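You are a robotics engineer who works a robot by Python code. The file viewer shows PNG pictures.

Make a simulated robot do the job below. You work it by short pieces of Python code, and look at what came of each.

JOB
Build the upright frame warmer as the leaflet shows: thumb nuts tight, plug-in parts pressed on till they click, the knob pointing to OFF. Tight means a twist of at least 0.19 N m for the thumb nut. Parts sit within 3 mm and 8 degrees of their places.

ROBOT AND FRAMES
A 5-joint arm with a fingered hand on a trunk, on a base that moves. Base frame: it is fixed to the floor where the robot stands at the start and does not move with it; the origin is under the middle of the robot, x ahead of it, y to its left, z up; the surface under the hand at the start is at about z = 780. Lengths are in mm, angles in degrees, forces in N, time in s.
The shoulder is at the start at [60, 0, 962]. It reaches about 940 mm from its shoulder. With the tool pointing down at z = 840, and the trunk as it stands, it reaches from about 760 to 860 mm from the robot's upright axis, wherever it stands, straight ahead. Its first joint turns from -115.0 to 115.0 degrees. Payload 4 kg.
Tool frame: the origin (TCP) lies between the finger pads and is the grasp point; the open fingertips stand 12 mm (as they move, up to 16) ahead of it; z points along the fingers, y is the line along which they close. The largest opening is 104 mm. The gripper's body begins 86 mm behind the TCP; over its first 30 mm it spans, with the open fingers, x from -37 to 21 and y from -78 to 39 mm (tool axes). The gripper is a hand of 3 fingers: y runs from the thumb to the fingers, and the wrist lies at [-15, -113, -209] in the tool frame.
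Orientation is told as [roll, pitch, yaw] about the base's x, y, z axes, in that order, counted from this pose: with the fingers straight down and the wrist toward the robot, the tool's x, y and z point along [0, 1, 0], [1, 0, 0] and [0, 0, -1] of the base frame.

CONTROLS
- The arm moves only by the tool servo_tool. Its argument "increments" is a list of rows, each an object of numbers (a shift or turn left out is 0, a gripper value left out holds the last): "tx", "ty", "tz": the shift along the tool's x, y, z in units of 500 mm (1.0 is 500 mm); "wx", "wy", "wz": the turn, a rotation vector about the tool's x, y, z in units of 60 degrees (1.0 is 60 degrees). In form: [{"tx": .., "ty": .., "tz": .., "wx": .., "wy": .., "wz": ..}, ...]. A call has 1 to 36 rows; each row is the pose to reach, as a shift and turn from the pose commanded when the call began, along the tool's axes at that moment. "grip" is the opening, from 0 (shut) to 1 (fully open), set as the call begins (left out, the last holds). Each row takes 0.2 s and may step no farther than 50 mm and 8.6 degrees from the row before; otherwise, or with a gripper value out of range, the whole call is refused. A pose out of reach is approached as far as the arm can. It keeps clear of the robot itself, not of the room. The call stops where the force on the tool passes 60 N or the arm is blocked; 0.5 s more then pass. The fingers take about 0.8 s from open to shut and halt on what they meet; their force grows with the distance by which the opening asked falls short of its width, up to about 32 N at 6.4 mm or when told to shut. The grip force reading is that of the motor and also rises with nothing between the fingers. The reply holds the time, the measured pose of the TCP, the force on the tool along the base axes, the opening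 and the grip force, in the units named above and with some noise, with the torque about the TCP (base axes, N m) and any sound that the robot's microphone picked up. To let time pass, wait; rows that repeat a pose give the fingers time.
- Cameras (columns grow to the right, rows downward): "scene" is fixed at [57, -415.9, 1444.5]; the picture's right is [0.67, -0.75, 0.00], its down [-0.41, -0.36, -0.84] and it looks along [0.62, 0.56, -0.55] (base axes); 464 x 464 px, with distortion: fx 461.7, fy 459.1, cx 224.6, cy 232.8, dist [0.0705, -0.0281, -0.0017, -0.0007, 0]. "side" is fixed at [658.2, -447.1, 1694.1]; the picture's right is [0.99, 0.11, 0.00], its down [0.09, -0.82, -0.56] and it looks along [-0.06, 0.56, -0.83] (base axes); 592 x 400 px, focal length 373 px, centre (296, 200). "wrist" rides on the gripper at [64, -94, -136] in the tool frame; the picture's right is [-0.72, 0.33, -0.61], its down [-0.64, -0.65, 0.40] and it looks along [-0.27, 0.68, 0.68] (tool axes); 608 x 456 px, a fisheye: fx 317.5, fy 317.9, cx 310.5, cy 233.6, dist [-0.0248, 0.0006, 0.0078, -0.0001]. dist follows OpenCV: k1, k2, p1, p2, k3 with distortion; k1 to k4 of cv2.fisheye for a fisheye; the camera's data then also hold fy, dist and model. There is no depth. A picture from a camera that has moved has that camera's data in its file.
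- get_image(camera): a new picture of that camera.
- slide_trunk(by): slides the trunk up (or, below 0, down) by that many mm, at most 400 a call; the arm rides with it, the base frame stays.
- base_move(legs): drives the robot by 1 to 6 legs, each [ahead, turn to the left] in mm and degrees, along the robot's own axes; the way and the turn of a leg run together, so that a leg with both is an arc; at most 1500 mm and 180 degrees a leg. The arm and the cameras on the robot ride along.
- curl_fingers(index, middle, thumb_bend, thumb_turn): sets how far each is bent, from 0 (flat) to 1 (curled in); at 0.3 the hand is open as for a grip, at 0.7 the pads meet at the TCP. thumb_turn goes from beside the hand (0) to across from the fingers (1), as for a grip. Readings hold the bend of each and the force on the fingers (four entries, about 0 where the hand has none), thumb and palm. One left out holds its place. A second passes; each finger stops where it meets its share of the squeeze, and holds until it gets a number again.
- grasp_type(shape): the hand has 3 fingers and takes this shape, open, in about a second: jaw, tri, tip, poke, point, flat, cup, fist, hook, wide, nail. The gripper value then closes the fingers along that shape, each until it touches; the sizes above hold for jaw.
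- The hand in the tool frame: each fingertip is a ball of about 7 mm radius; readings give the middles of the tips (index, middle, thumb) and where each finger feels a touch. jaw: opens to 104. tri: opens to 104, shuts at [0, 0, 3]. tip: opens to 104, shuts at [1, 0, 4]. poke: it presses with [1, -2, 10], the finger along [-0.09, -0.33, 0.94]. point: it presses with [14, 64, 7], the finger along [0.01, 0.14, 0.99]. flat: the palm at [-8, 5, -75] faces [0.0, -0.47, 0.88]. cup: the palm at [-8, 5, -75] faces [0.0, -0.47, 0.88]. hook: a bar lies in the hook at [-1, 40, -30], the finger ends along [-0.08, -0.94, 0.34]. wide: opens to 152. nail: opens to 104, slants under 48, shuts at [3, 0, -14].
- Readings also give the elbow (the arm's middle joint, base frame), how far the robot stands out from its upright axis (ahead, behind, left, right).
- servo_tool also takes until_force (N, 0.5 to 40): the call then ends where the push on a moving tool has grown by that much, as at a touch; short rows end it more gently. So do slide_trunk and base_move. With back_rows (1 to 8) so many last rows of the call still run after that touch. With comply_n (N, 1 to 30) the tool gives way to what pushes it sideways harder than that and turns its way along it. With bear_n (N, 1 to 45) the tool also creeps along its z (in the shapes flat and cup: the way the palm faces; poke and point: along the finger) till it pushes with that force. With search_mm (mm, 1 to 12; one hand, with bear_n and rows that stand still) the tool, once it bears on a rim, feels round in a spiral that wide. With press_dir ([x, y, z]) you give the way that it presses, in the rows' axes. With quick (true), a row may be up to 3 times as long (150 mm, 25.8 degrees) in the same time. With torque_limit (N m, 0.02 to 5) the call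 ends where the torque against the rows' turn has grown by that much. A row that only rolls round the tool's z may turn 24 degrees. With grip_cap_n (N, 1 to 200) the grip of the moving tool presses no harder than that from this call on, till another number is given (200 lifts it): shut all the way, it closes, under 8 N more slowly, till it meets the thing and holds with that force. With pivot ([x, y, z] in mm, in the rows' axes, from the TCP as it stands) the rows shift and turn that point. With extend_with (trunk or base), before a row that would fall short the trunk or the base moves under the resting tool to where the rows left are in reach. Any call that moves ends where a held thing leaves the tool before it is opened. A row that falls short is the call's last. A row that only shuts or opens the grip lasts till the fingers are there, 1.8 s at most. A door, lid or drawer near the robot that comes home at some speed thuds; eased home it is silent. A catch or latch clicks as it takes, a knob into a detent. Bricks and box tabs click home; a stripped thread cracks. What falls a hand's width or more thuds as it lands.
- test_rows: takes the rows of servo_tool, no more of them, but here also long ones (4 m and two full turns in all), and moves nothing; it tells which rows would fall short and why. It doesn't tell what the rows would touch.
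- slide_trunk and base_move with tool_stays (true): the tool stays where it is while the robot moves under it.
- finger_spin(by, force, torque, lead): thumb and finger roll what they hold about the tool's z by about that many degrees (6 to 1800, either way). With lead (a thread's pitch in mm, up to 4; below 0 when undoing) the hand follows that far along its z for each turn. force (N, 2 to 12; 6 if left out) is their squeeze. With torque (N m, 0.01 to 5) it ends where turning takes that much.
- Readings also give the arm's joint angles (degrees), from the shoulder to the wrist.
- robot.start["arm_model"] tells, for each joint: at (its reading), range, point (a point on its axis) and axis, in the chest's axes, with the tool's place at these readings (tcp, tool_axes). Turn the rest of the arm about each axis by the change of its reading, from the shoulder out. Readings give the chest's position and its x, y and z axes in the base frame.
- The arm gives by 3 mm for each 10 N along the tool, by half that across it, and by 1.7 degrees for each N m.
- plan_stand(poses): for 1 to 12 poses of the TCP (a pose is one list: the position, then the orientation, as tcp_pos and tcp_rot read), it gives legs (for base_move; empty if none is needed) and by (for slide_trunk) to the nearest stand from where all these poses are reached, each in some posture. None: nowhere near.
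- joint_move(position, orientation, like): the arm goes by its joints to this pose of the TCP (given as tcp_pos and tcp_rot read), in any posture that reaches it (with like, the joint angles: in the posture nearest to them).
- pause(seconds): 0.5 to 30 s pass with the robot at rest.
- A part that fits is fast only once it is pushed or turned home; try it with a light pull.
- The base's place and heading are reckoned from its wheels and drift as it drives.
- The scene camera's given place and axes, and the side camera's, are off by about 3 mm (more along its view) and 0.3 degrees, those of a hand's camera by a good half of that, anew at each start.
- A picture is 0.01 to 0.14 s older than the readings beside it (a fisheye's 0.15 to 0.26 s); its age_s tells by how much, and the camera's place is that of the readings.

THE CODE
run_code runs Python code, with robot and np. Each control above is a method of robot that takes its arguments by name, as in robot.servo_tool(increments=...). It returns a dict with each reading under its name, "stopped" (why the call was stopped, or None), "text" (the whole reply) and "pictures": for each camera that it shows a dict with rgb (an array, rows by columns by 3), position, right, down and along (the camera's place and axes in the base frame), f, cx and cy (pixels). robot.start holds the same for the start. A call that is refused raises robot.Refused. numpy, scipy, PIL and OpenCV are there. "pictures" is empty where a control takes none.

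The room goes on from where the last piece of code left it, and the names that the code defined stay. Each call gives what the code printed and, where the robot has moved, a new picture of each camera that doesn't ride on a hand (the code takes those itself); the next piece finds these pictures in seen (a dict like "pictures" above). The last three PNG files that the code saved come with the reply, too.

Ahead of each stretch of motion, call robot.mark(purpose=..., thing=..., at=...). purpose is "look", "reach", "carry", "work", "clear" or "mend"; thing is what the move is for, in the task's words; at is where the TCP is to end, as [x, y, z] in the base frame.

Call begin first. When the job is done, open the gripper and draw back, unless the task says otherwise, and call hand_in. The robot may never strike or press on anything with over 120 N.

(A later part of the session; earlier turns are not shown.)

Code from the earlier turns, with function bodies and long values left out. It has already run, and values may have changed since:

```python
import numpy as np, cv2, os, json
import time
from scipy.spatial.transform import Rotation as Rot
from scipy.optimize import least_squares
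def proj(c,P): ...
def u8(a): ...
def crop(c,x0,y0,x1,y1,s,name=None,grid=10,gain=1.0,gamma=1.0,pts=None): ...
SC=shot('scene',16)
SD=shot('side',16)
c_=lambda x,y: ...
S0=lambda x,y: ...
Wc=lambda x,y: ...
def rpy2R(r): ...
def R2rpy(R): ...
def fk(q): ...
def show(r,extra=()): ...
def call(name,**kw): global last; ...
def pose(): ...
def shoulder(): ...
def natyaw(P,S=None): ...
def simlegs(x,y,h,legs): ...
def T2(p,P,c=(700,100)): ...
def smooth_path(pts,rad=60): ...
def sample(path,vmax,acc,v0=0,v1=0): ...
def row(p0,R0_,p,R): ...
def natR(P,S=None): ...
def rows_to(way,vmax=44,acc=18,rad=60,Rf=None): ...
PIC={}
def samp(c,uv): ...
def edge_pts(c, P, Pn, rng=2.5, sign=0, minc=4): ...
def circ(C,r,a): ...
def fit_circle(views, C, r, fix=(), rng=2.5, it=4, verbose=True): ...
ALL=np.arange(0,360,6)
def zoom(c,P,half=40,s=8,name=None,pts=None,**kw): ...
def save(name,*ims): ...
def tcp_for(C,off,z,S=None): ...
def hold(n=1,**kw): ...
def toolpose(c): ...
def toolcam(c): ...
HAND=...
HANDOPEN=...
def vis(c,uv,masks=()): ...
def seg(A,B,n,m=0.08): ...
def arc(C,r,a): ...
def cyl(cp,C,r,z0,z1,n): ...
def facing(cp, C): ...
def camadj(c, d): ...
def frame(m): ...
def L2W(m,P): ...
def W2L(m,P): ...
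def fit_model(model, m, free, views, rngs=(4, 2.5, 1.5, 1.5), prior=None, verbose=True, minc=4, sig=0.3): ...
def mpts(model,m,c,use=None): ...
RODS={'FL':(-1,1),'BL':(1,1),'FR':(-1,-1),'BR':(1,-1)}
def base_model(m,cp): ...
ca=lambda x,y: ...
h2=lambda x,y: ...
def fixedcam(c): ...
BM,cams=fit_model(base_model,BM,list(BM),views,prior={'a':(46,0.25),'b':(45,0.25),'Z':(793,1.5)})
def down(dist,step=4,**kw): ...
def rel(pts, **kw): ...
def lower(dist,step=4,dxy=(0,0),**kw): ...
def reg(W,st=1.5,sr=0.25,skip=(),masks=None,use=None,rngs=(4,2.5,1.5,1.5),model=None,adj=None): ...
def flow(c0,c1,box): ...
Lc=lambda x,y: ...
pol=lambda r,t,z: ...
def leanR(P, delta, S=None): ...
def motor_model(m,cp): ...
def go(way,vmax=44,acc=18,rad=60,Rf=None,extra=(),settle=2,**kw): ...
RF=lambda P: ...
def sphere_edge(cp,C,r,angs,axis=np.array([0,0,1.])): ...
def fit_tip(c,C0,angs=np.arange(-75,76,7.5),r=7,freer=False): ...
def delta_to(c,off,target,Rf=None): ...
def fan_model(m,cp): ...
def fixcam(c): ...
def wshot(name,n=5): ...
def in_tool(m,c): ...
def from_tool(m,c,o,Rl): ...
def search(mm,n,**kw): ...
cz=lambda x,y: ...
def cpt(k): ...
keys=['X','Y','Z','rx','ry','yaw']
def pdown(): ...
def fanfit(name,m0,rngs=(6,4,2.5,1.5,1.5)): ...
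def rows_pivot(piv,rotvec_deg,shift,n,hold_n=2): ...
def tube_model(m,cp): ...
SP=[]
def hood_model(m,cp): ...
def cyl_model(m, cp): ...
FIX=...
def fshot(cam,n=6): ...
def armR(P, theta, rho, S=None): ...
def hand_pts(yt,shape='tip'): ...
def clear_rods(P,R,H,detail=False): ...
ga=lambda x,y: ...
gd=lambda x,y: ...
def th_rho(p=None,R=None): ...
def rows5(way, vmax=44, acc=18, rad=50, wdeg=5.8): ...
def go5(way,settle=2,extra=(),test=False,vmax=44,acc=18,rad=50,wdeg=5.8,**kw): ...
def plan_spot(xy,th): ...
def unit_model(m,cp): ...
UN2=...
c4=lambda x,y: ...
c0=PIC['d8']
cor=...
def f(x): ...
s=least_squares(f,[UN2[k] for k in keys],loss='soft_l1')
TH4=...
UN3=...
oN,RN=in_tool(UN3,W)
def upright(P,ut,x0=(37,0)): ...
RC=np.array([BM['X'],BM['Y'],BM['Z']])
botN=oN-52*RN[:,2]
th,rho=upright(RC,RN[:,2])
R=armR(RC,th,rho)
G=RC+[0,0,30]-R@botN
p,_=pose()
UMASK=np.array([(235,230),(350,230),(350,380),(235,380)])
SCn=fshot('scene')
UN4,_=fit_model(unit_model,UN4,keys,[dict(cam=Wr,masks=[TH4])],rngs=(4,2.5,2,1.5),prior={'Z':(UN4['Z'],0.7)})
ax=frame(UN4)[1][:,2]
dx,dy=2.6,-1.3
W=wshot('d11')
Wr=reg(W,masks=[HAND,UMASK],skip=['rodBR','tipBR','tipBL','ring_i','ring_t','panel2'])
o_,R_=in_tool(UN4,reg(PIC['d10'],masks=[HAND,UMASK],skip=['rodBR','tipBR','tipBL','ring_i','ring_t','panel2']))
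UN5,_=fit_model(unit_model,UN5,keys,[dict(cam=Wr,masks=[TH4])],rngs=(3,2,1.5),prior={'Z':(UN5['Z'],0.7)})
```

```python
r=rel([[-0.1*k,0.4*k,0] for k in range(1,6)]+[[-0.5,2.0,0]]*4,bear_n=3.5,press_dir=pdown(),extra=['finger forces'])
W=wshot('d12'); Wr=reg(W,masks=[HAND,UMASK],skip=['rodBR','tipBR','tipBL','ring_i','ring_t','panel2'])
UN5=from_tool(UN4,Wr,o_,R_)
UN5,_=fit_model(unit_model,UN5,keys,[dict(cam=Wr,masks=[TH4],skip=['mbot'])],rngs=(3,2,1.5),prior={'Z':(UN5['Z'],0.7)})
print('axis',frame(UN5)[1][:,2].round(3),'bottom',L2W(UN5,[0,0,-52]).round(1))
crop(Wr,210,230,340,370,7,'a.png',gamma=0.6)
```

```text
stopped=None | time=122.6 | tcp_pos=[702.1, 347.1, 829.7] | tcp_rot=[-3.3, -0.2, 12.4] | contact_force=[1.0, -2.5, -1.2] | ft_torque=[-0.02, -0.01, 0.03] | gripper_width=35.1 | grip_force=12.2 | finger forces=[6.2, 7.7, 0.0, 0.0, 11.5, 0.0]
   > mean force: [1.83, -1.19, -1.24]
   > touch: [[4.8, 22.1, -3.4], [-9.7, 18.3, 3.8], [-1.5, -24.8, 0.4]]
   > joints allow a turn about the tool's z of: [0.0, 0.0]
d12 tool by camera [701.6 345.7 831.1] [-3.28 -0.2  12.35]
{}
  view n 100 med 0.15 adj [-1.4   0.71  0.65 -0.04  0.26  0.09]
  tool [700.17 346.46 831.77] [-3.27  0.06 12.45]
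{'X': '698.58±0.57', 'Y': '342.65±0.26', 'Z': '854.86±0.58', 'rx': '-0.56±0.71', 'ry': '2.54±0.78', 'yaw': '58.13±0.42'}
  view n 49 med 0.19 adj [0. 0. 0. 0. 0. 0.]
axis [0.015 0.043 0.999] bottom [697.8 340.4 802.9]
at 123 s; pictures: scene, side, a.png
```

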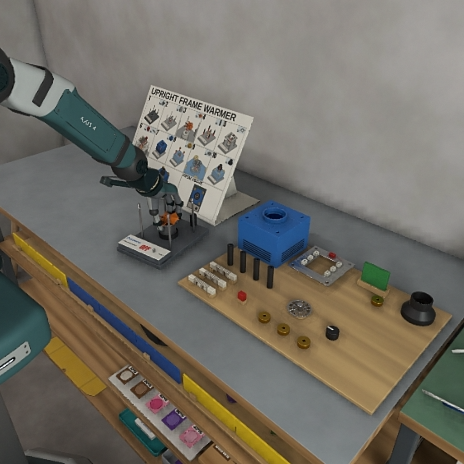

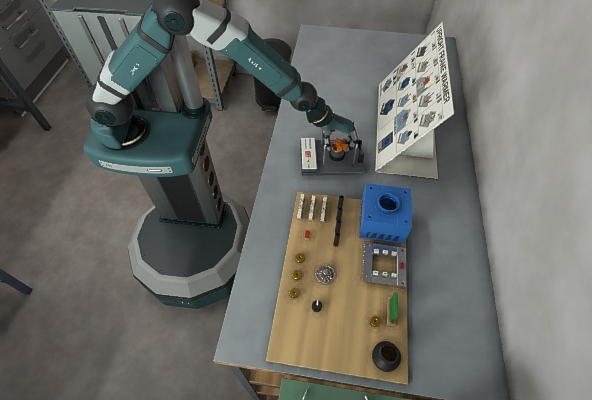

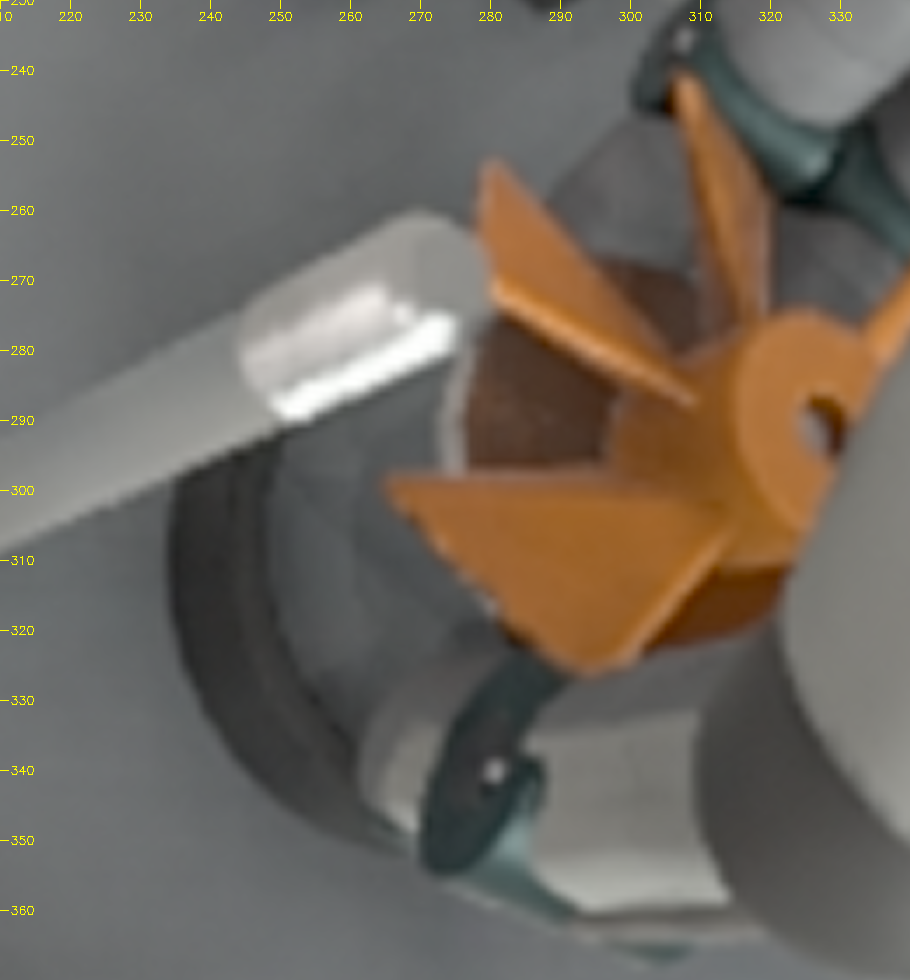

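```python
r=lower(14,2,(0.3,-0.9),until_force=8,extra=['finger forces'])
z_seat=pose()[0][2]
if z_seat<827.5:
    robot.mark(purpose='clear',thing='motor',at=[700,340,935])
    r=hold(1,grip=0.76)
    print(r['gripper_width'])
    p,_=pose()
    r=go([[p[0],p[1],880],[p[0],p[1]-3,930]],vmax=34,acc=12)
    W=wshot('d13'); Wr=reg(W,masks=[HANDOPEN],skip=['rodBR','tipBR','ring_i','ring_t'])
    m0=dict(UN5); m0.update(X=697.6,Y=341.6,Z=848.8,rx=0,ry=0)
    UN6,_=fit_model(fan_model,m0,keys,[dict(cam=Wr),dict(cam=fshot('scene'),rs=0.7,skip=['hole']),dict(cam=fshot('side'),rs=0.7,skip=['hole'])],rngs=(4,2.5,2,1.5))
    crop(Wr,150,240,300,390,6,'a.png',gamma=0.7,pts=mpts(fan_model,UN6,Wr))
```

```text
stopped=stopped in row 7: the force on the tool changed by as much as was asked; the commanded pose now lies on the row's line, as far along as the tool got | time=124.6 | tcp_pos=[701.6, 345.2, 824.2] | tcp_rot=[-3.3, -0.6, 12.3] | contact_force=[-0.6, -1.6, 1.5] | ft_torque=[-0.02, -0.05, 0.0] | gripper_width=35.0 | grip_force=11.8 | finger forces=[5.8, 6.9, 0.1, 0.1, 12.7, 0.0]
   > touch: [[4.5, 18.9, -0.4], [-8.9, 17.2, 2.7], [-0.8, -25.7, 1.5]]
   > joints allow a turn about the tool's z of: [0.0, 0.0]
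   > stopped in row 7: the force on the tool changed by as much as was asked; the commanded pose now lies on the row's line, as far along as the tool got
stopped=None | time=125.9 | tcp_pos=[699.8, 346.0, 824.2] | tcp_rot=[-3.3, -0.5, 12.3] | contact_force=[0.0, 0.4, -0.4] | ft_torque=[0.0, 0.0, -0.02] | gripper_width=77.3 | grip_force=0.0 | fingertips=[[5.7, 46.2, 4.3], [-11.4, 46.1, 3.9], [0.3, -48.0, 3.3]] | finger forces=[0.0, 0.1, 0.0, 0.0, 0.1, 0.0]
   > mean force: [-0.02, -0.62, 0.25]
   > joints allow a turn about the tool's z of: [0.0, 0.0]
77.3
stopped=None | time=127.6 | tcp_pos=[702.8, 342.8, 929.1] | tcp_rot=[-0.1, 0.2, 7.6] | contact_force=[0.4, -0.3, -0.7] | ft_torque=[0.01, -0.03, 0.01] | gripper_width=77.2 | grip_force=0.0
   > mean force: [-0.33, 0.18, -0.19]
   > joints allow a turn about the tool's z of: [0.0, 0.0]
d13 tool by camera [701.9 342.9 930.2] [-0.19  0.23  7.66]
{}
  view n 124 med 0.15 adj [-1.54  0.27 -0.39  0.1   0.04 -0.08]
  tool [700.38 343.2  929.82] [-0.08  0.26  7.58]
{'X': '696.81±0.16', 'Y': '341.68±0.10', 'Z': '848.17±0.26', 'rx': '0.92±0.49', 'ry': '-0.63±0.60', 'yaw': '55.55±0.28'}
  view n 106 med 0.2 adj [0. 0. 0. 0. 0. 0.]
  view n 80 med 0.37 adj [0. 0. 0. 0. 0. 0.]
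  view n 90 med 0.19 adj [0. 0. 0. 0. 0. 0.]
at 128 s; pictures: scene, side, a.png
```

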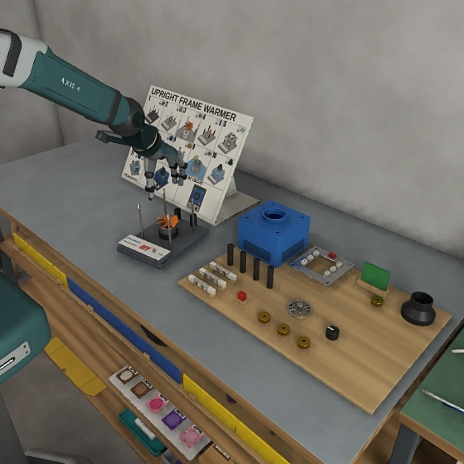

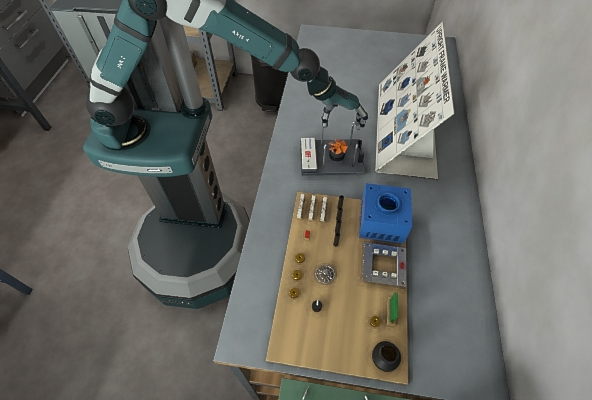

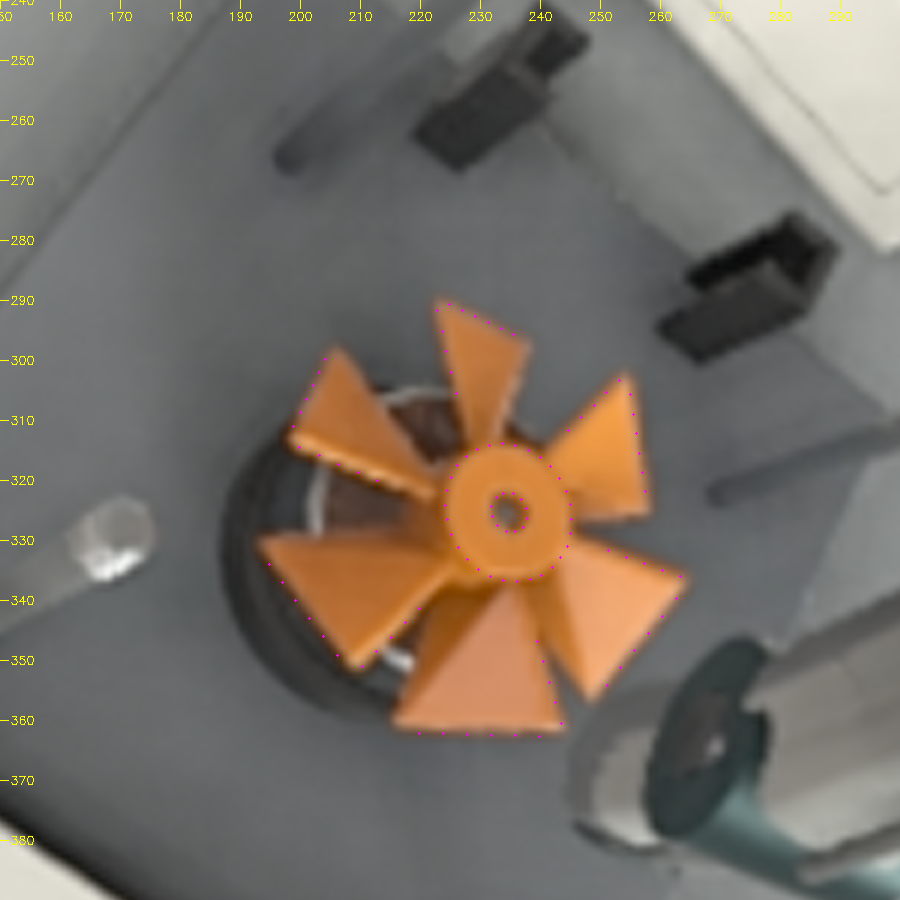

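```python
robot.mark(purpose='reach',thing='spacer',at=[715,148,839])
r=call('grasp_type',shape='tri')
SPZ=788.5
for m in SP: m.update(Z=SPZ,h=55,r=6.55)
G=tcp_for([SP[0]['X'],SP[0]['Y']],(-0.5,-0.5),864)
r=go([[G[0]-3,G[1]+15,925],G],grip=0.26,rad=45,extra=['fingertips'])
W=wshot('s0h'); crop(W,0,0,608,456,2,'a.png',grid=50,pts=np.concatenate([mpts(tube_model,m,W) for m in SP]))
crop(W,220,230,360,380,6,'b.png',pts=np.concatenate([mpts(tube_model,m,W) for m in SP]),gamma=0.7)
```

```text
stopped=None | time=130.7 | tcp_pos=[712.7, 147.4, 862.6] | tcp_rot=[0.1, 0.3, -10.6] | contact_force=[0.1, 0.3, -0.4] | ft_torque=[0.01, 0.01, 0.01] | gripper_width=26.9 | grip_force=0.0 | fingertips=[[9.2, 20.1, 4.4], [-8.5, 19.9, 3.9], [0.7, -21.8, 2.9]]
   > mean force: [0.03, 0.11, -0.42]
   > joints allow a turn about the tool's z of: [0.0, 0.0]
s0h tool by camera [712.2 148.2 862.5] [  0.07   0.43 -10.56]
at 131 s; pictures: scene, side, a.png, b.png
```

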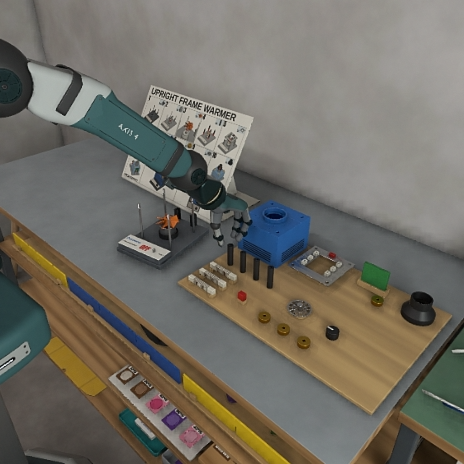

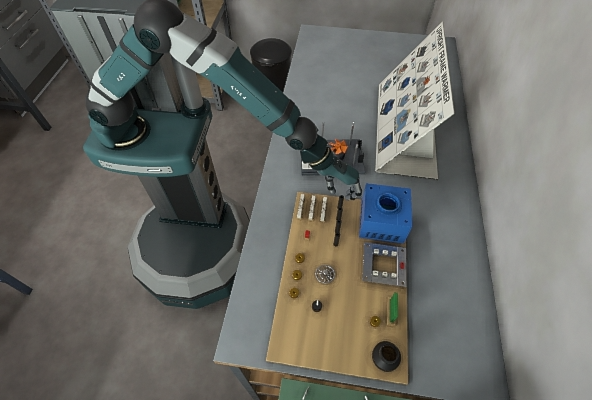

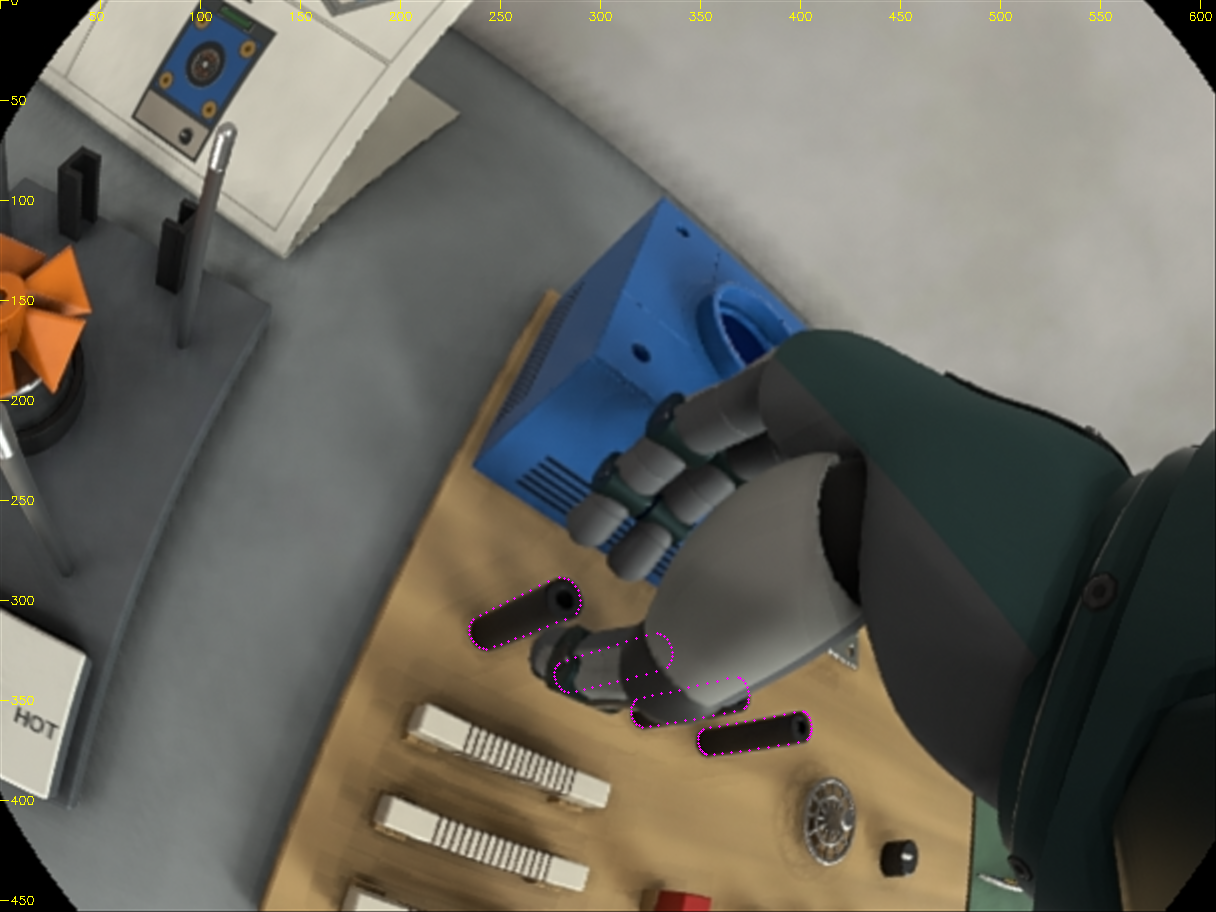

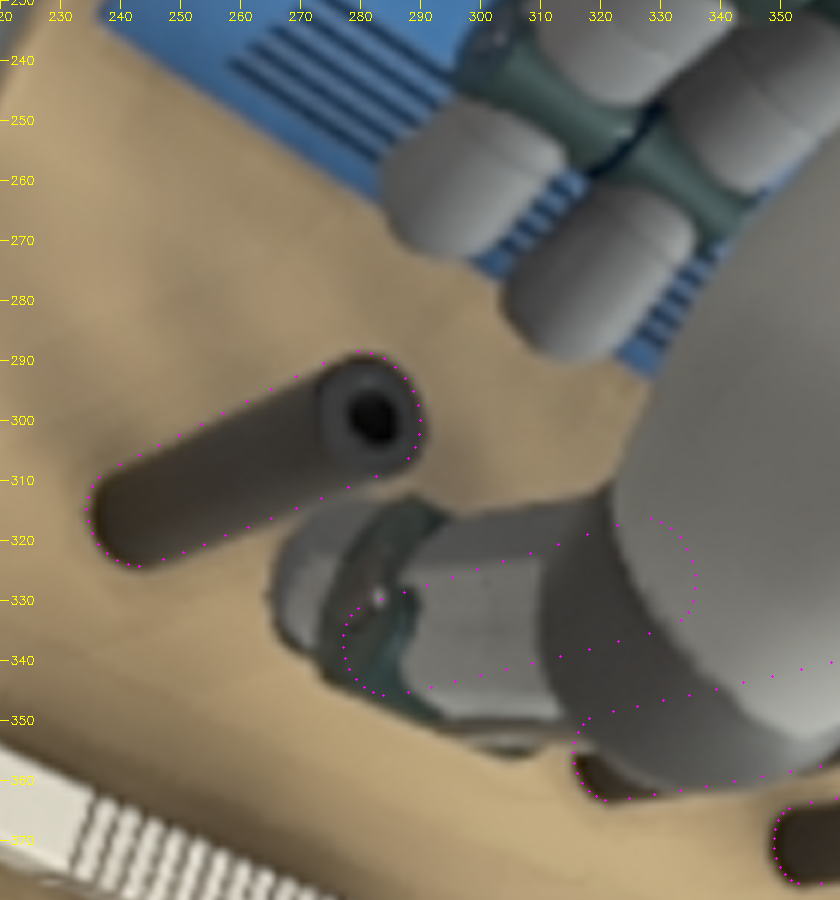

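```python
def pick_spacer(i,W):
    m,_=fit_model(tube_model,SP[i],['X','Y'],[dict(cam=W,masks=[np.array([(262,325),(275,310),(322,308),(322,250),(608,200),(608,456),(262,370)])])],rngs=(4,2.5,1.5))
    d=delta_to(W,[0.3,0.8,0],[m['X'],m['Y'],839]); print('shift',d.round(1))
    p,_=pose(); G=p+d
    r=go([[G[0],G[1],G[2]+13],G],vmax=16,acc=9,rad=8,settle=0)
    r=hold(3,grip=0.0,grip_cap_n=12)
    return r
pick_spacer(0,W)
W=wshot('s0g'); SCn=fshot('scene'); 
save('a.png',crop(W,220,230,360,380,5,gamma=0.7,pts=mpts(tube_model,SP[0],W)),zoom(SCn,[715,148,825],28,13,gamma=0.7))
```

```text
{'X': '715.02±0.18', 'Y': '147.07±0.17'}
  view n 39 med 0.28 adj [0. 0. 0. 0. 0. 0.]
shift [  1.9  -1.3 -23.5]
stopped=None | time=131.9 | tcp_pos=[716.5, 146.4, 839.0] | tcp_rot=[0.1, 0.3, -10.6] | contact_force=[-0.1, 0.5, -1.0] | ft_torque=[-0.01, -0.01, -0.01] | gripper_width=26.9 | grip_force=0.1
   > joints allow a turn about the tool's z of: [0.0, 0.0]
stopped=None | time=133.5 | tcp_pos=[716.5, 146.4, 839.1] | tcp_rot=[0.1, 0.3, -10.6] | contact_force=[-0.3, 1.3, -0.3] | ft_torque=[-0.02, -0.04, -0.02] | gripper_width=5.1 | grip_force=12.2 | fingertips=[[8.8, 8.5, 4.5], [-9.3, 6.2, 4.3], [-0.4, -10.8, 3.3]] | finger forces=[6.0, 7.2, 0.0, 0.1, 10.7, 0.0]
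   > mean force: [-0.01, -0.21, 0.18]
   > touch: [[5.8, 4.7, 4.5], [-5.3, 4.6, 6.2], [-0.3, -5.9, 3.4]]
   > joints allow a turn about the tool's z of: [0.0, 0.0]
s0g tool by camera [716.3 147.1 840.4] [  0.09   0.3  -10.56]
at 134 s; pictures: scene, side, a.png
```

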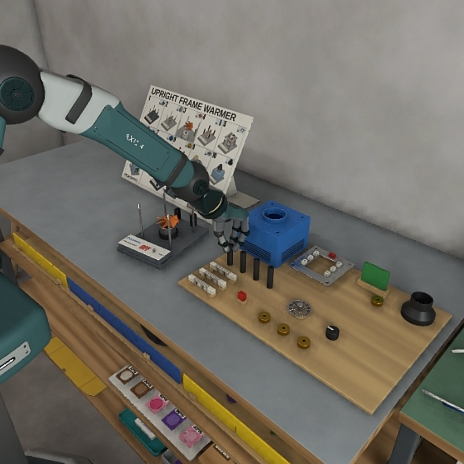

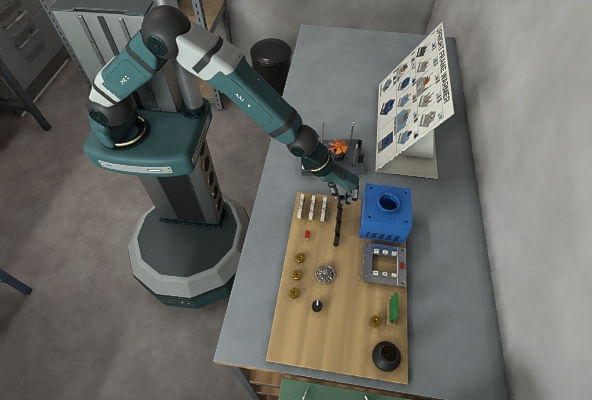

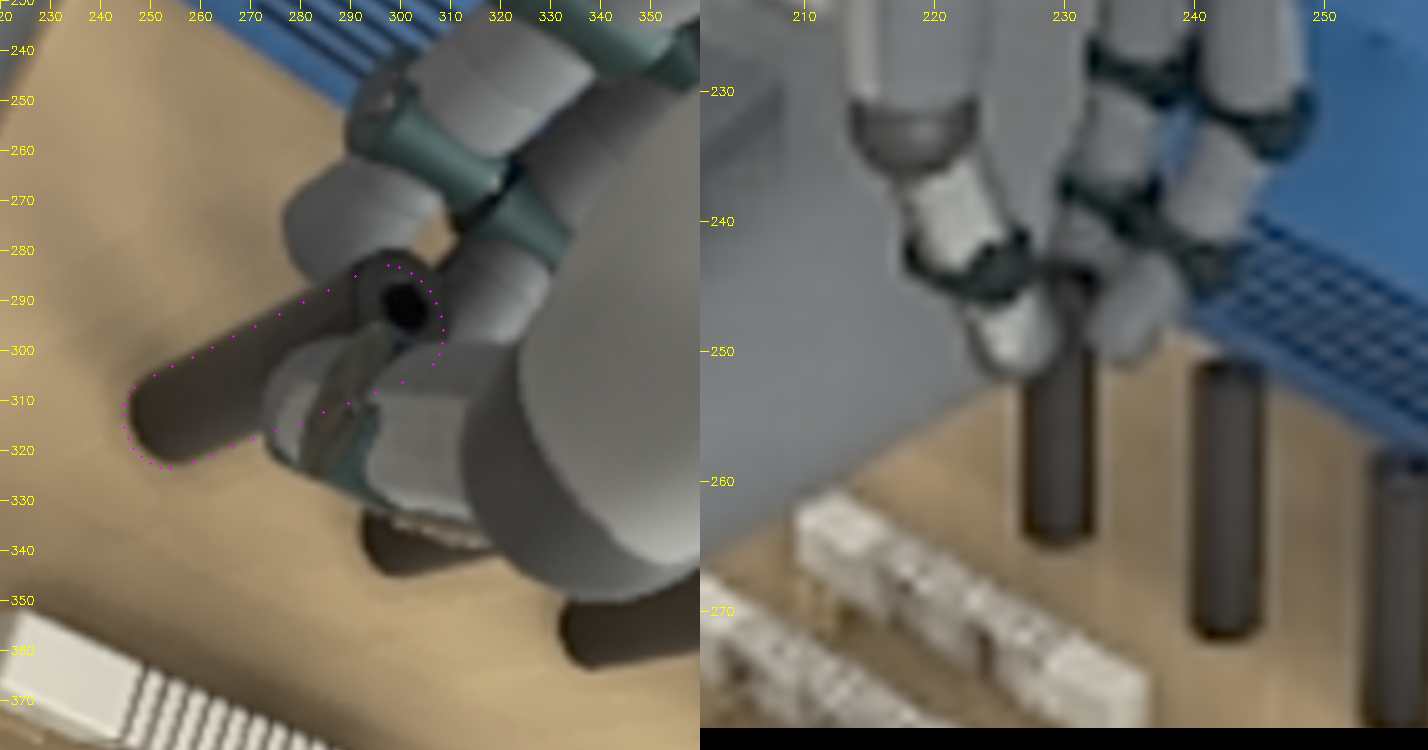

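```python
THS=np.array([(270,305),(280,295),(292,293),(322,296),(322,250),(608,200),(608,456),(300,335),(270,322)],np.float32)
def held_tube(m,cp):
    E=tube_model(m,cp); E['hole']=arc([0,0,m['h']],3.15,np.arange(0,360,30)); return E
def rod_top(k): sx,sy=RODS[k]; return L2W(BM,[46*sx,45.7*sy,BM['h']])
def tube_in_hand(W):
    p,R=toolpose(W); m=dict(SP[0]); O=p+R@[0.2,0.5,51]; m.update(X=O[0],Y=O[1],Z=O[2],rx=0,ry=0,yaw=0); return m
def measure_tube(name,k,m0=None,extra_masks=()):
    W=wshot(name); m=tube_in_hand(W) if m0 is None else m0(W)
    TM=np.array([(236,275),(315,275),(315,335),(236,335)])
    Wr=reg(W,masks=[HAND,TM,*extra_masks],skip=['ring','sideR']+SKIP.get(k,[]))
    sh=toolpose(Wr)[0]-toolpose(W)[0]; m.update(X=m['X']+sh[0],Y=m['Y']+sh[1],Z=m['Z']+sh[2])
    SCn=fshot('scene',8); SDn=fshot('side',8)
    m,_=fit_model(held_tube,m,['X','Y','Z','rx','ry'],[dict(cam=Wr,masks=[THS])],rngs=(5,3,2,1.5),prior={'Z':(m['Z'],0.7)},verbose=False)
    m1=dict(m)
    def low_tube(m,cp):
        E={}; f=facing(cp,(0,0))
        for j,e in enumerate(cyl(cp,(0,0),m['r'],3,28,8)): E[f'side{j}']=e
        E['bot']=arc([0,0,0],m['r'],f+np.arange(-70,71,14)); return E
    mS,_=fit_model(low_tube,m,['X','Y','Z'],[dict(cam=SCn,rs=0.8),dict(cam=SDn,rs=0.8)],rngs=(2,1.5,1.5),verbose=False)
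    T=rod_top(k); ax=frame(m)[1][:,2]
    print('wrist: bottom-rod',(frame(m)[0]-T).round(2),'axis',ax.round(3),'in tool: bottom',in_tool(m,Wr)[0].round(1),'top',(toolpose(Wr)[1].T@(L2W(m,[0,0,55])-toolpose(Wr)[0])).round(1))
    print('fixed cams: bottom-rod',(frame(mS)[0]-T).round(2))
    rp=mpts(base_model,BM,Wr,['rod'+k,'tip'+k])
    save('a.png',crop(Wr,200,260,330,370,6,gamma=0.7,pts=np.r_[mpts(held_tube,m,Wr),rp]),np.vstack([zoom(c,T+[0,0,8],14,13,gamma=0.7,pts=np.r_[mpts(low_tube,m,c),mpts(base_model,BM,c,['rod'+k,'tip'+k])]) for c in (SCn,SDn)]))
    return m,mS,Wr
SKIP={'BL':['rodBR','tipBR','tipBL'],'BR':['tipBR'],'FL':['tipFL','rodBR','tipBR'],'FR':['tipFR']}
def carry_spacer(k):
    T=rod_top(k); G=tcp_for(T,(0.2,0.5),T[2]+51+11)
    robot.mark(purpose='carry',thing='spacer',at=[float(x) for x in (G-[0,0,110]).round()])
    p,_=pose()
    return go([[p[0],p[1],915],[G[0]*0.7+p[0]*0.3,G[1]*0.6+p[1]*0.4,972],G],vmax=40,acc=13,rad=50,extra=['fingertips','finger forces'])
carry_spacer('BL')
mt,mS,Wr=measure_tube('s0p','BL')
```

```text
stopped=None | time=136.3 | tcp_pos=[735.5, 393.5, 958.3] | tcp_rot=[0.2, -0.7, 11.1] | contact_force=[-0.3, -0.2, 1.2] | ft_torque=[0.03, -0.01, 0.01] | gripper_width=4.6 | grip_force=12.0 | fingertips=[[8.8, 8.5, 4.5], [-8.1, 7.4, 4.7], [-0.4, -10.8, 3.3]] | finger forces=[6.5, 7.6, 0.0, 0.0, 10.9, 0.1]
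   > mean force: [0.29, -0.16, -0.3]
   > touch: [[6.3, 4.7, 4.3], [-3.7, 4.0, 4.8], [-0.8, -6.1, 3.0]]
   > joints allow a turn about the tool's z of: [0.0, 0.0]
s0p tool by camera [735.7 392.8 959.6] [ 0.22 -0.58 11.09]
{}
  view n 55 med 0.16 adj [-0.91 -0.16 -0.8   0.03  0.18 -0.03]
  tool [734.74 392.63 958.79] [ 0.28 -0.41 11.06]
wrist: bottom-rod [-4.94  2.54 11.96] axis [ 0.059 -0.033  0.998] in tool: bottom [ 3.1 -2.4 50.9] top [ 0.9  0.9 -4. ]
fixed cams: bottom-rod [-5.32  4.04 13.3 ]
at 136 s; pictures: scene, side, a.png
```

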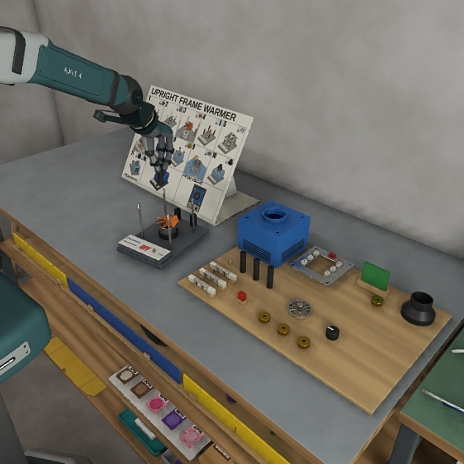

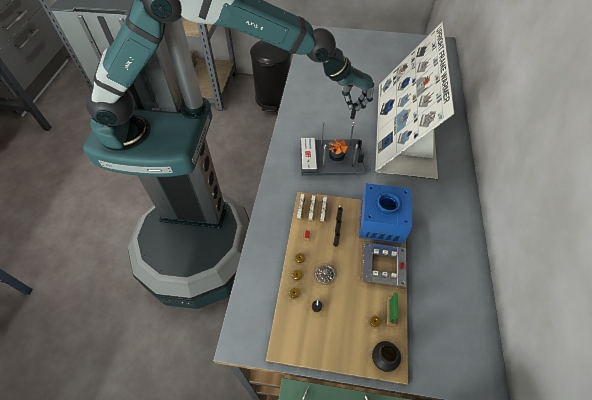

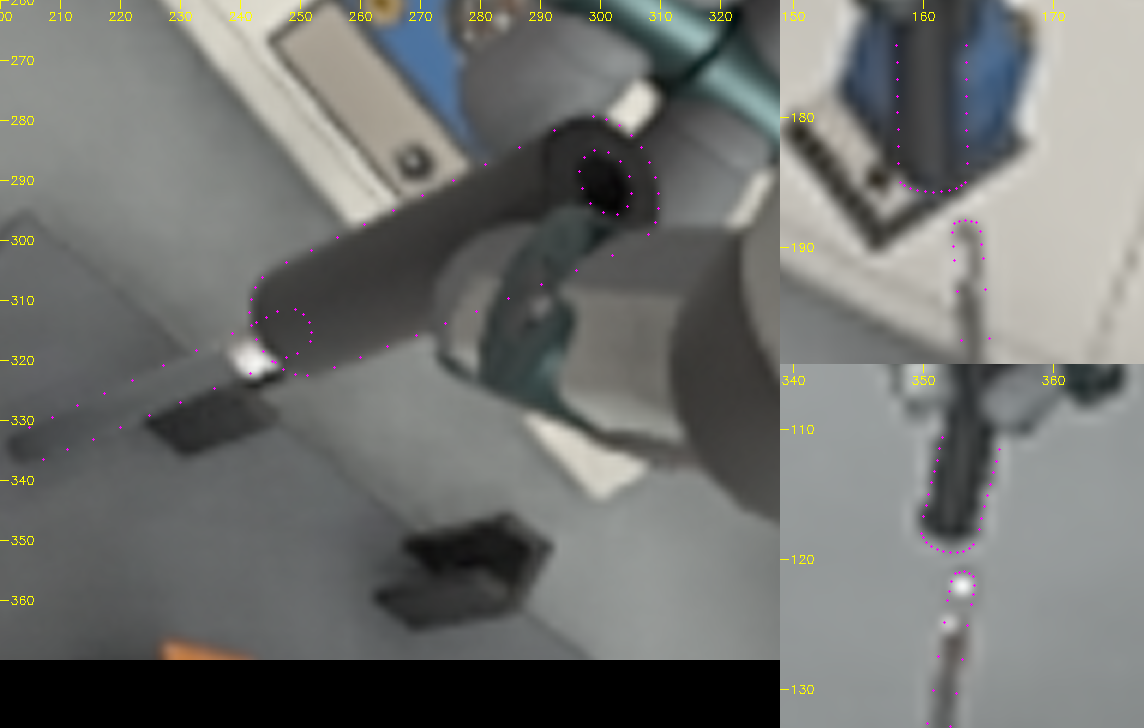

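```python
def base_model(m,cp):
    E={}; z=m['pz']; c=[(m['px0'],m['py'],z),(m['px1'],m['py'],z),(m['px1'],-m['py'],z),(m['px0'],-m['py'],z)]
    for i,n in enumerate((8,18,8,18)): E['panel%d'%i]=(*seg(c[i],c[(i+1)%4],n),-1)
    for k,(sx,sy) in RODS.items():
        C=(sx*m['a'],sy*m['b'])
        for j,e in enumerate(cyl(cp,C,m['rr'],m.get('z0_'+k,8),m['h']-16,8)): E[f'rod{k}{j}']=e
        for j,e in enumerate(cyl(cp,C,m['rt'],m['h']-7,m['h']-1.5,3)): E[f'tip{k}{j}']=e
        E[f'tip{k}c']=arc([*C,m['h']],m['rt'],facing(cp,C)+180+np.arange(-50,51,25))
    f=facing(cp,(0,0))
    E['ring_b']=arc([0,0,0],m['Ro'],f+np.arange(-70,71,10))
    E['sideL']=seg((-60,m['by'],0),(m['bx'],m['by'],0),10); E['sideR']=seg((-60,-m['by'],0),(m['bx'],-m['by'],0),10); E['back']=seg((m['bx'],m['by'],0),(m['bx'],-m['by'],0),12)
    for s,nm in ((1,'L'),(-1,'R')):
        y0,y1=s*m['gy0'],s*m['gy1']; x0,x1=m['gx0'],m['gx1']; gh=m['gh']
        E['guide'+nm+'b']=seg((x0,y0,0),(x0,y1,0),4,0.2); E['guide'+nm+'t']=seg((x1,y0,gh),(x1,y1,gh),4,0.2)
        ya,yb=max(y0,y1),min(y0,y1)
        if cp[1]>ya: E['guide'+nm+'v1']=seg((x0,yb,2),(x0,yb,gh-4),5)
        elif cp[1]<yb: E['guide'+nm+'v1']=seg((x0,ya,2),(x0,ya,gh-4),5)
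        else: E['guide'+nm+'v1']=seg((x0,ya,2),(x0,ya,gh-4),5)
    return E
BM.update(rt=3.0,rr=2.7,gx0=64.3,gx1=77.8,gy0=21.5,gy1=31.4,gh=35,b=45.9)
FM_=np.array([(215,220),(330,220),(330,380),(215,380)]); TM=np.array([(236,275),(315,275),(315,335),(236,335)])
vl=[('m_carry',[HAND],[],2.5),('m_ring',[HAND],['rodBR','tipBR','tipBL'],2.5),('m_pre',[HAND],['rodBR','tipBR','tipBL'],1.2),('m_in2',[HAND],['rodBR','tipBR','tipBL'],1),('m_done',[HANDOPEN],['tipBR'],3),
    ('f_pre',[HAND],['tipBL','tipBR'],1),('f_m3',[HAND],['tipBR'],1),('d1',[HANDOPEN,np.array([(170,240),(260,230),(265,330),(190,330)])],['rodBL','guideL'],1),('d2',[HANDOPEN,FM_],['guide'],1),('d13',[HANDOPEN],['tipBR'],1),('s0h',[HAND],['ring','panel0','panel3','tipFL','rodFL'],1),('s0p',[HAND,TM],['tipBL','ring'],1)]
views=[dict(cam=PIC[n],masks=ms,skip=sk+['sideR'],st=st,sr=0.12) for n,ms,sk,st in vl]
for v in views:
    _,cc=fit_model(base_model,BM,[],[dict(v,st=2)],verbose=False); pa,Ra=toolpose(cc[0]); pb,Rb_=toolpose(v['cam']); v['adj']=np.r_[pa-pb,np.degrees(Rot.from_matrix(Ra@Rb_.T).as_rotvec())]
SCa=dict(SC); SCa.update(FIX['scene']); SDa=dict(SD); SDa.update(FIX['side'])
views+=[dict(cam=SCa,st=3,sr=0.2,use=['panel','side','back','rod','ring'],rs=0.8),dict(cam=SDa,st=3,sr=0.2,use=['panel','side','rod','ring'],rs=0.8)]
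t=time.time()
free=[k for k in BM if k not in ('Ri','rh')]
BM2,cams=fit_model(base_model,BM,free,views,rngs=(2,1.5),prior={'a':(46,0.1),'b':(46,0.5)}); print(time.time()-t)
```

```text
{'X': '698.32±0.36', 'Y': '340.90±0.34', 'Z': '796.79±0.63', 'yaw': '7.49±0.04', 'a': '45.97±0.08', 'b': '45.85±0.09', 'h': '98.62±0.39', 'rr': '2.79±0.03', 'px0': '-111.53±0.21', 'px1': '-68.16±0.13', 'py': '64.62±0.13', 'pz': '14.84±0.35', 'Ro': '24.58±0.12', 'bx': '80.95±0.31', 'by': '69.71±0.15', 'rt': '3.00±0.03', 'gx0': '63.96±0.26', 'gx1': '78.46±0.53', 'gy0': '21.17±0.13', 'gy1': '31.74±0.19', 'gh': '34.42±0.60'}
  view n 189 med 0.13 adj [ 0.72 -1.23  0.11 -0.03  0.   -0.01]
  view n 124 med 0.1 adj [ 0.64 -0.58  0.54 -0.04 -0.    0.02]
  view n 121 med 0.12 adj [-0.73  0.02 -0.6  -0.05  0.06  0.07]
  view n 105 med 0.15 adj [-0.36 -0.42 -0.33 -0.04  0.09  0.  ]
  view n 153 med 0.11 adj [ 0.15  0.77 -3.12 -0.04 -0.03 -0.04]
  view n 129 med 0.08 adj [ 0.81  0.8  -0.1   0.02  0.02  0.07]
  view n 126 med 0.16 adj [ 0.41  1.67  0.35 -0.03  0.07 -0.03]
  view n 116 med 0.13 adj [ 0.01 -1.18  0.62 -0.05  0.05 -0.07]
  view n 87 med 0.18 adj [-0.42  0.05  0.07  0.01 -0.04 -0.03]
  view n 159 med 0.12 adj [-0.79 -0.13 -0.11  0.04  0.03 -0.06]
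  view n 83 med 0.12 adj [ 0.95 -0.17  0.67 -0.   -0.09 -0.06]
  view n 94 med 0.2 adj [-0.44 -0.26 -0.5  -0.04  0.08  0.03]
  view n 153 med 0.14 adj [ 0.22 -1.22  0.07 -0.03 -0.04  0.01]
  view n 142 med 0.2 adj [ 0.72 -0.32 -0.07 -0.02 -0.04  0.03]
275.68567991256714
at 136 s; pictures: none, as the robot has not moved
```

```python
BM=dict(BM2); BM.update(a=45.95,b=45.92)
for nm,c in zip(('scene','side'),cams[-2:]): FIX[nm]={k:c[k] for k in ('position','right','down','along')}
def rod_top(k): sx,sy=RODS[k]; return L2W(BM,[BM['a']*sx,BM['b']*sy,BM['h']])
def measure_tube(name,k,m0=None,extra_masks=(),new=True):
    W=wshot(name) if new else PIC[name]; m=tube_in_hand(W) if m0 is None else m0(W)
    Wr=reg(W,st=0.9,sr=0.08,masks=[HAND,TM,*extra_masks],skip=['ring','sideR']+SKIP.get(k,[]))
    sh=toolpose(Wr)[0]-toolpose(W)[0]; m.update(X=m['X']+sh[0],Y=m['Y']+sh[1],Z=m['Z']+sh[2])
    SCn=fshot('scene',8); SDn=fshot('side',8); z0=m['Z']
    def tb(m,cp):
        E=held_tube(m,cp)
        for j,e in enumerate(cyl(cp,(0,0),m['r'],3,28,8)): E[f'low{j}']=e
        return E
    m,_=fit_model(tb,m,['X','Y','Z','rx','ry'],[dict(cam=Wr,masks=[THS],skip=['low'])],rngs=(5,3,2,1.5),prior={'Z':(z0,0.7)},verbose=False)
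    T=rod_top(k); print('wrist only: bottom-rod',(frame(m)[0]-T).round(2))
    m,_=fit_model(tb,m,['X','Y','Z','rx','ry'],[dict(cam=Wr,masks=[THS],skip=['low']),dict(cam=SCn,rs=0.8,use=['low','bot'],st=0.4,sr=0.001),dict(cam=SDn,rs=0.8,use=['low','bot'],st=0.5,sr=0.001)],rngs=(2,1.5,1.5),prior={'Z':(z0,0.8)},verbose=False)
    ax=frame(m)[1][:,2]
    print('all: bottom-rod',(frame(m)[0]-T).round(2),'axis',ax.round(3),'in tool: bottom',in_tool(m,Wr)[0].round(1),'top',(toolpose(Wr)[1].T@(L2W(m,[0,0,55])-toolpose(Wr)[0])).round(1))
    rp=mpts(base_model,BM,Wr,['rod'+k,'tip'+k])
    save('a.png',crop(Wr,200,260,330,370,6,gamma=0.7,pts=np.r_[mpts(held_tube,m,Wr),rp]),np.vstack([zoom(c,T+[0,0,8],14,13,gamma=0.7,pts=np.r_[mpts(tb,m,c,['low','bot']),mpts(base_model,BM,c,['rod'+k,'tip'+k])]) for c in (SCn,SDn)]))
    return m,Wr
mt,Wr=measure_tube('s0p','BL',new=False)
```

```text
{}
  view n 66 med 0.15 adj [-0.5  -0.38 -0.34 -0.01  0.04  0.  ]
  tool [735.15 392.41 959.25] [ 0.22 -0.54 11.1 ]
wrist only: bottom-rod [-5.21  2.82 12.97]
all: bottom-rod [-5.53  2.96 13.59] axis [ 0.051 -0.031  0.998] in tool: bottom [ 3.3 -2.6 50.2] top [ 1.2  0.3 -4.6]
at 136 s; pictures: a.png
```

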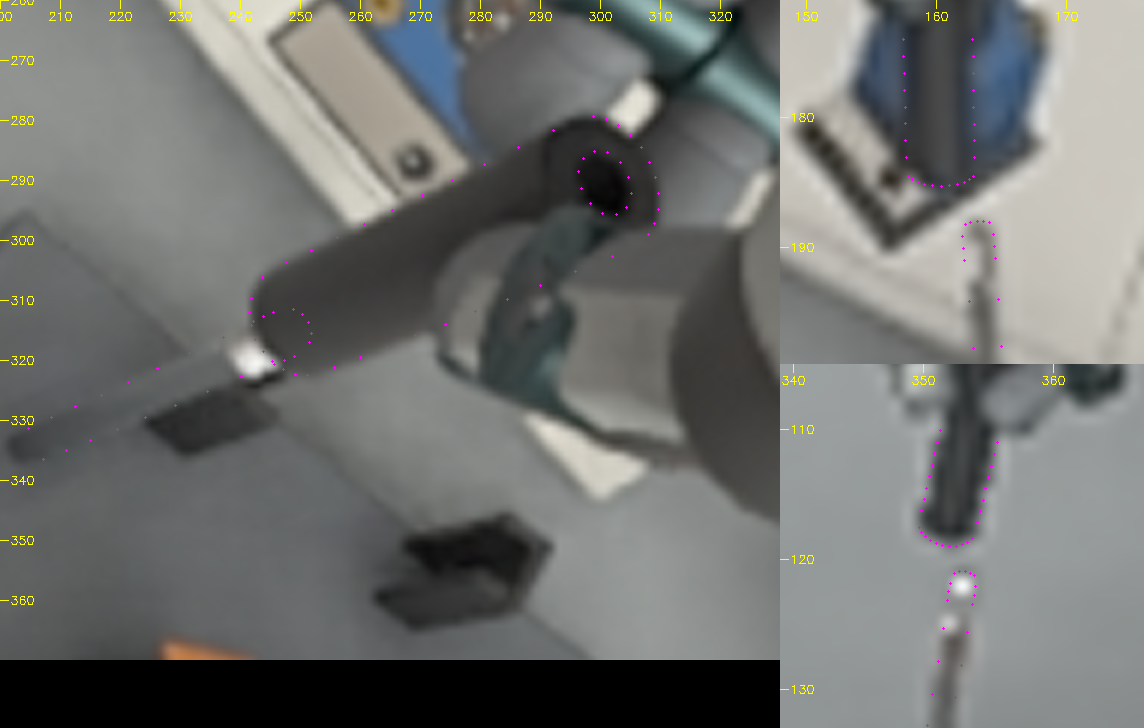

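```python
def align(Wr,o,ut,T,n=4,settle=2,mid=None,**kw):
    p,R=toolpose(Wr); T=np.asarray(T,float)
    if ut is None: Rn=R
    else:
        x=upright(p,ut,th_rho(p,R)); Rn=armR(p,*x); x=upright(T-Rn@o,ut,x); Rn=armR(T-Rn@o,*x)
    B0=p+R@o; rv=Rot.from_matrix(Rn@R.T).as_rotvec(); rows=[]
    for k in range(1,n+1):
        t=k/n; s=np.sin(t*np.pi/2) if n>1 else 1; sl=min(1,s*1.15)
        Rk=Rot.from_rotvec(rv*sl).as_matrix()@R; Bk=B0+(T-B0)*np.array([sl,sl,s]); rows.append(row(p,R,Bk-Rk@o,Rk))
    r=call('servo_tool',increments=rows+[rows[-1]]*settle,**kw); show(r); return r
o,Rl=in_tool(mt,Wr)
r=align(Wr,o,Rl[:,2],rod_top('BL')+[-0.4,0,4])
mt,Wr=measure_tube('s0q','BL',m0=lambda W:from_tool(mt,W,o,Rl))
```

```text
stopped=None | time=137.6 | tcp_pos=[738.2, 391.9, 948.6] | tcp_rot=[-2.3, -2.7, 14.2] | contact_force=[-0.4, -0.9, 0.2] | ft_torque=[0.01, -0.01, 0.02] | gripper_width=4.6 | grip_force=11.5
   > mean force: [-0.21, -0.39, 0.28]
   > touch: [[5.9, 5.0, 4.3], [-4.2, 3.7, 4.8], [-0.3, -6.2, 2.8]]
   > joints allow a turn about the tool's z of: [0.0, 0.0]
s0q tool by camera [739.2 391.  949.3] [-2.3  -2.79 14.21]
{}
  view n 72 med 0.16 adj [-1.11  0.07 -0.13 -0.02  0.04  0.02]
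  tool [738.07 391.08 949.16] [-2.31 -2.75 14.23]
wrist only: bottom-rod [-0.55 -0.26  3.52]
all: bottom-rod [-0.7  -0.19  3.8 ] axis [0.003 0.007 1.   ] in tool: bottom [ 3.3 -3.  49.8] top [ 1.4 -0.1 -5.1]
at 138 s; pictures: scene, side, a.png
```

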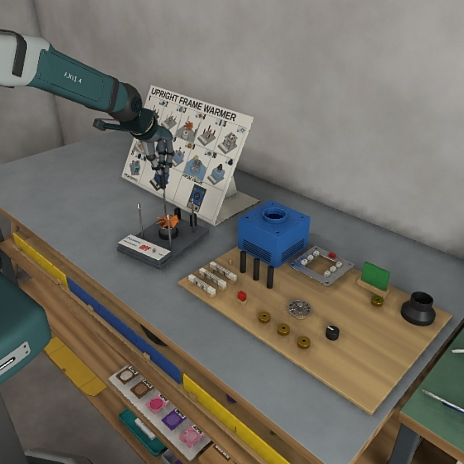

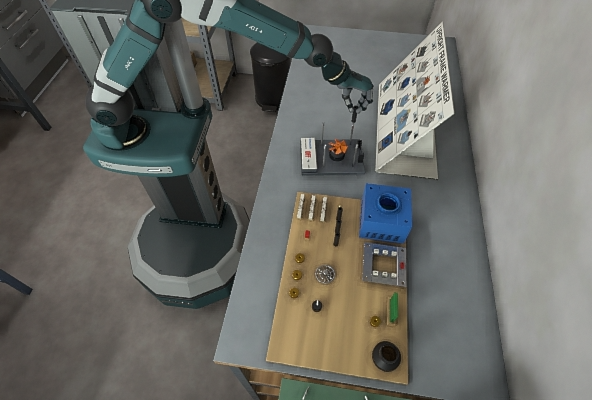

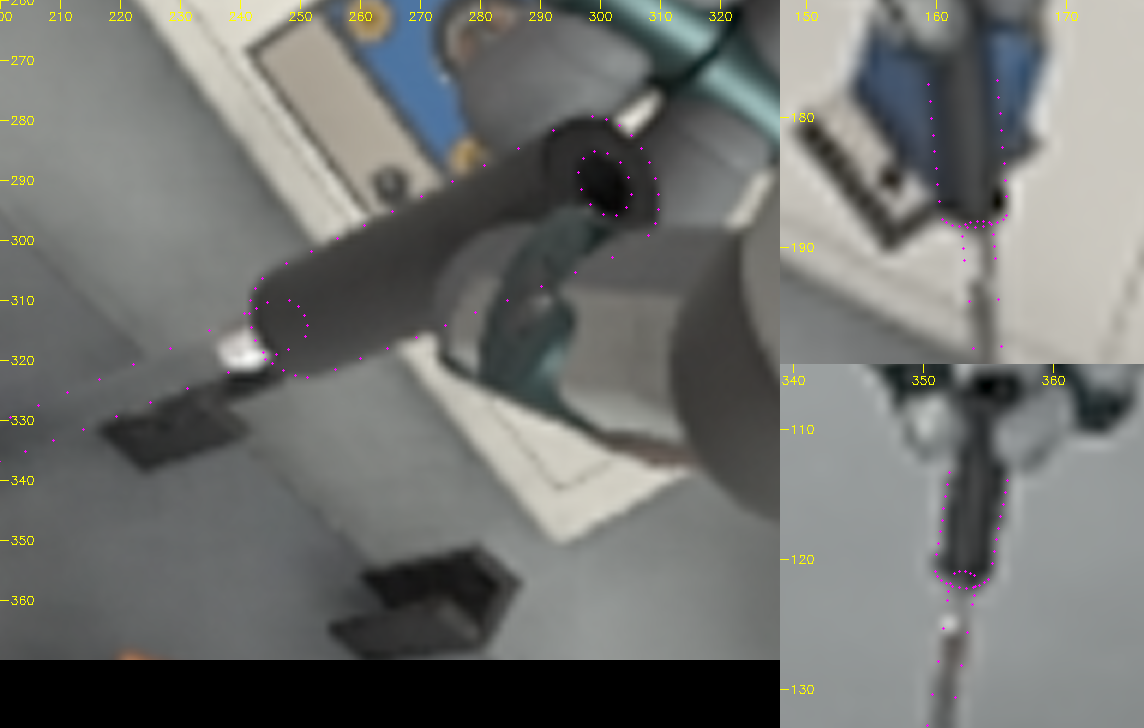

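```python
def thread_down(err,gap,total=104,force=3):
    dx,dy=-err[0]*0.8,-err[1]*0.8
    zs=list(np.arange(1.5,gap+7,1.75)); zs+=list(np.arange(zs[-1]+5,total+gap-10,5)); zs+=list(np.arange(zs[-1]+2.5,total+gap,2.5))
    z0=pose()[0][2]
    r=rel([[dx,dy,-z] for z in zs],until_force=force,extra=['finger forces']); print('went down',z0-pose()[0][2]); return z0-pose()[0][2]
e=frame(mt)[0]-rod_top('BL')
dz=thread_down(e,e[2])
W=wshot('s0r'); SCn=fshot('scene'); save('a.png',crop(W,200,230,360,380,5,gamma=0.7),zoom(SCn,pose()[0]-[0,0,25],28,13,gamma=0.7))
```

```text
stopped=stopped in row 28: the force on the tool changed by as much as was asked; the commanded pose now lies on the row's line, as far along as the tool got | time=143.7 | tcp_pos=[738.8, 392.5, 845.8] | tcp_rot=[-2.3, -2.7, 14.2] | contact_force=[-0.9, -0.6, 1.3] | ft_torque=[0.02, 0.0, 0.02] | gripper_width=3.8 | grip_force=11.9 | finger forces=[6.8, 7.2, 0.0, 0.1, 11.5, 0.0]
   > touch: [[6.1, 5.5, 3.7], [-4.8, 3.0, 4.4], [0.0, -5.8, 3.2]]
   > joints allow a turn about the tool's z of: [0.0, 0.0]
   > stopped in row 28: the force on the tool changed by as much as was asked; the commanded pose now lies on the row's line, as far along as the tool got
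went down 102.80000000000007
s0r tool by camera [740.2 390.1 846.6] [-2.31 -2.8  14.22]
at 144 s; pictures: scene, side, a.png
```

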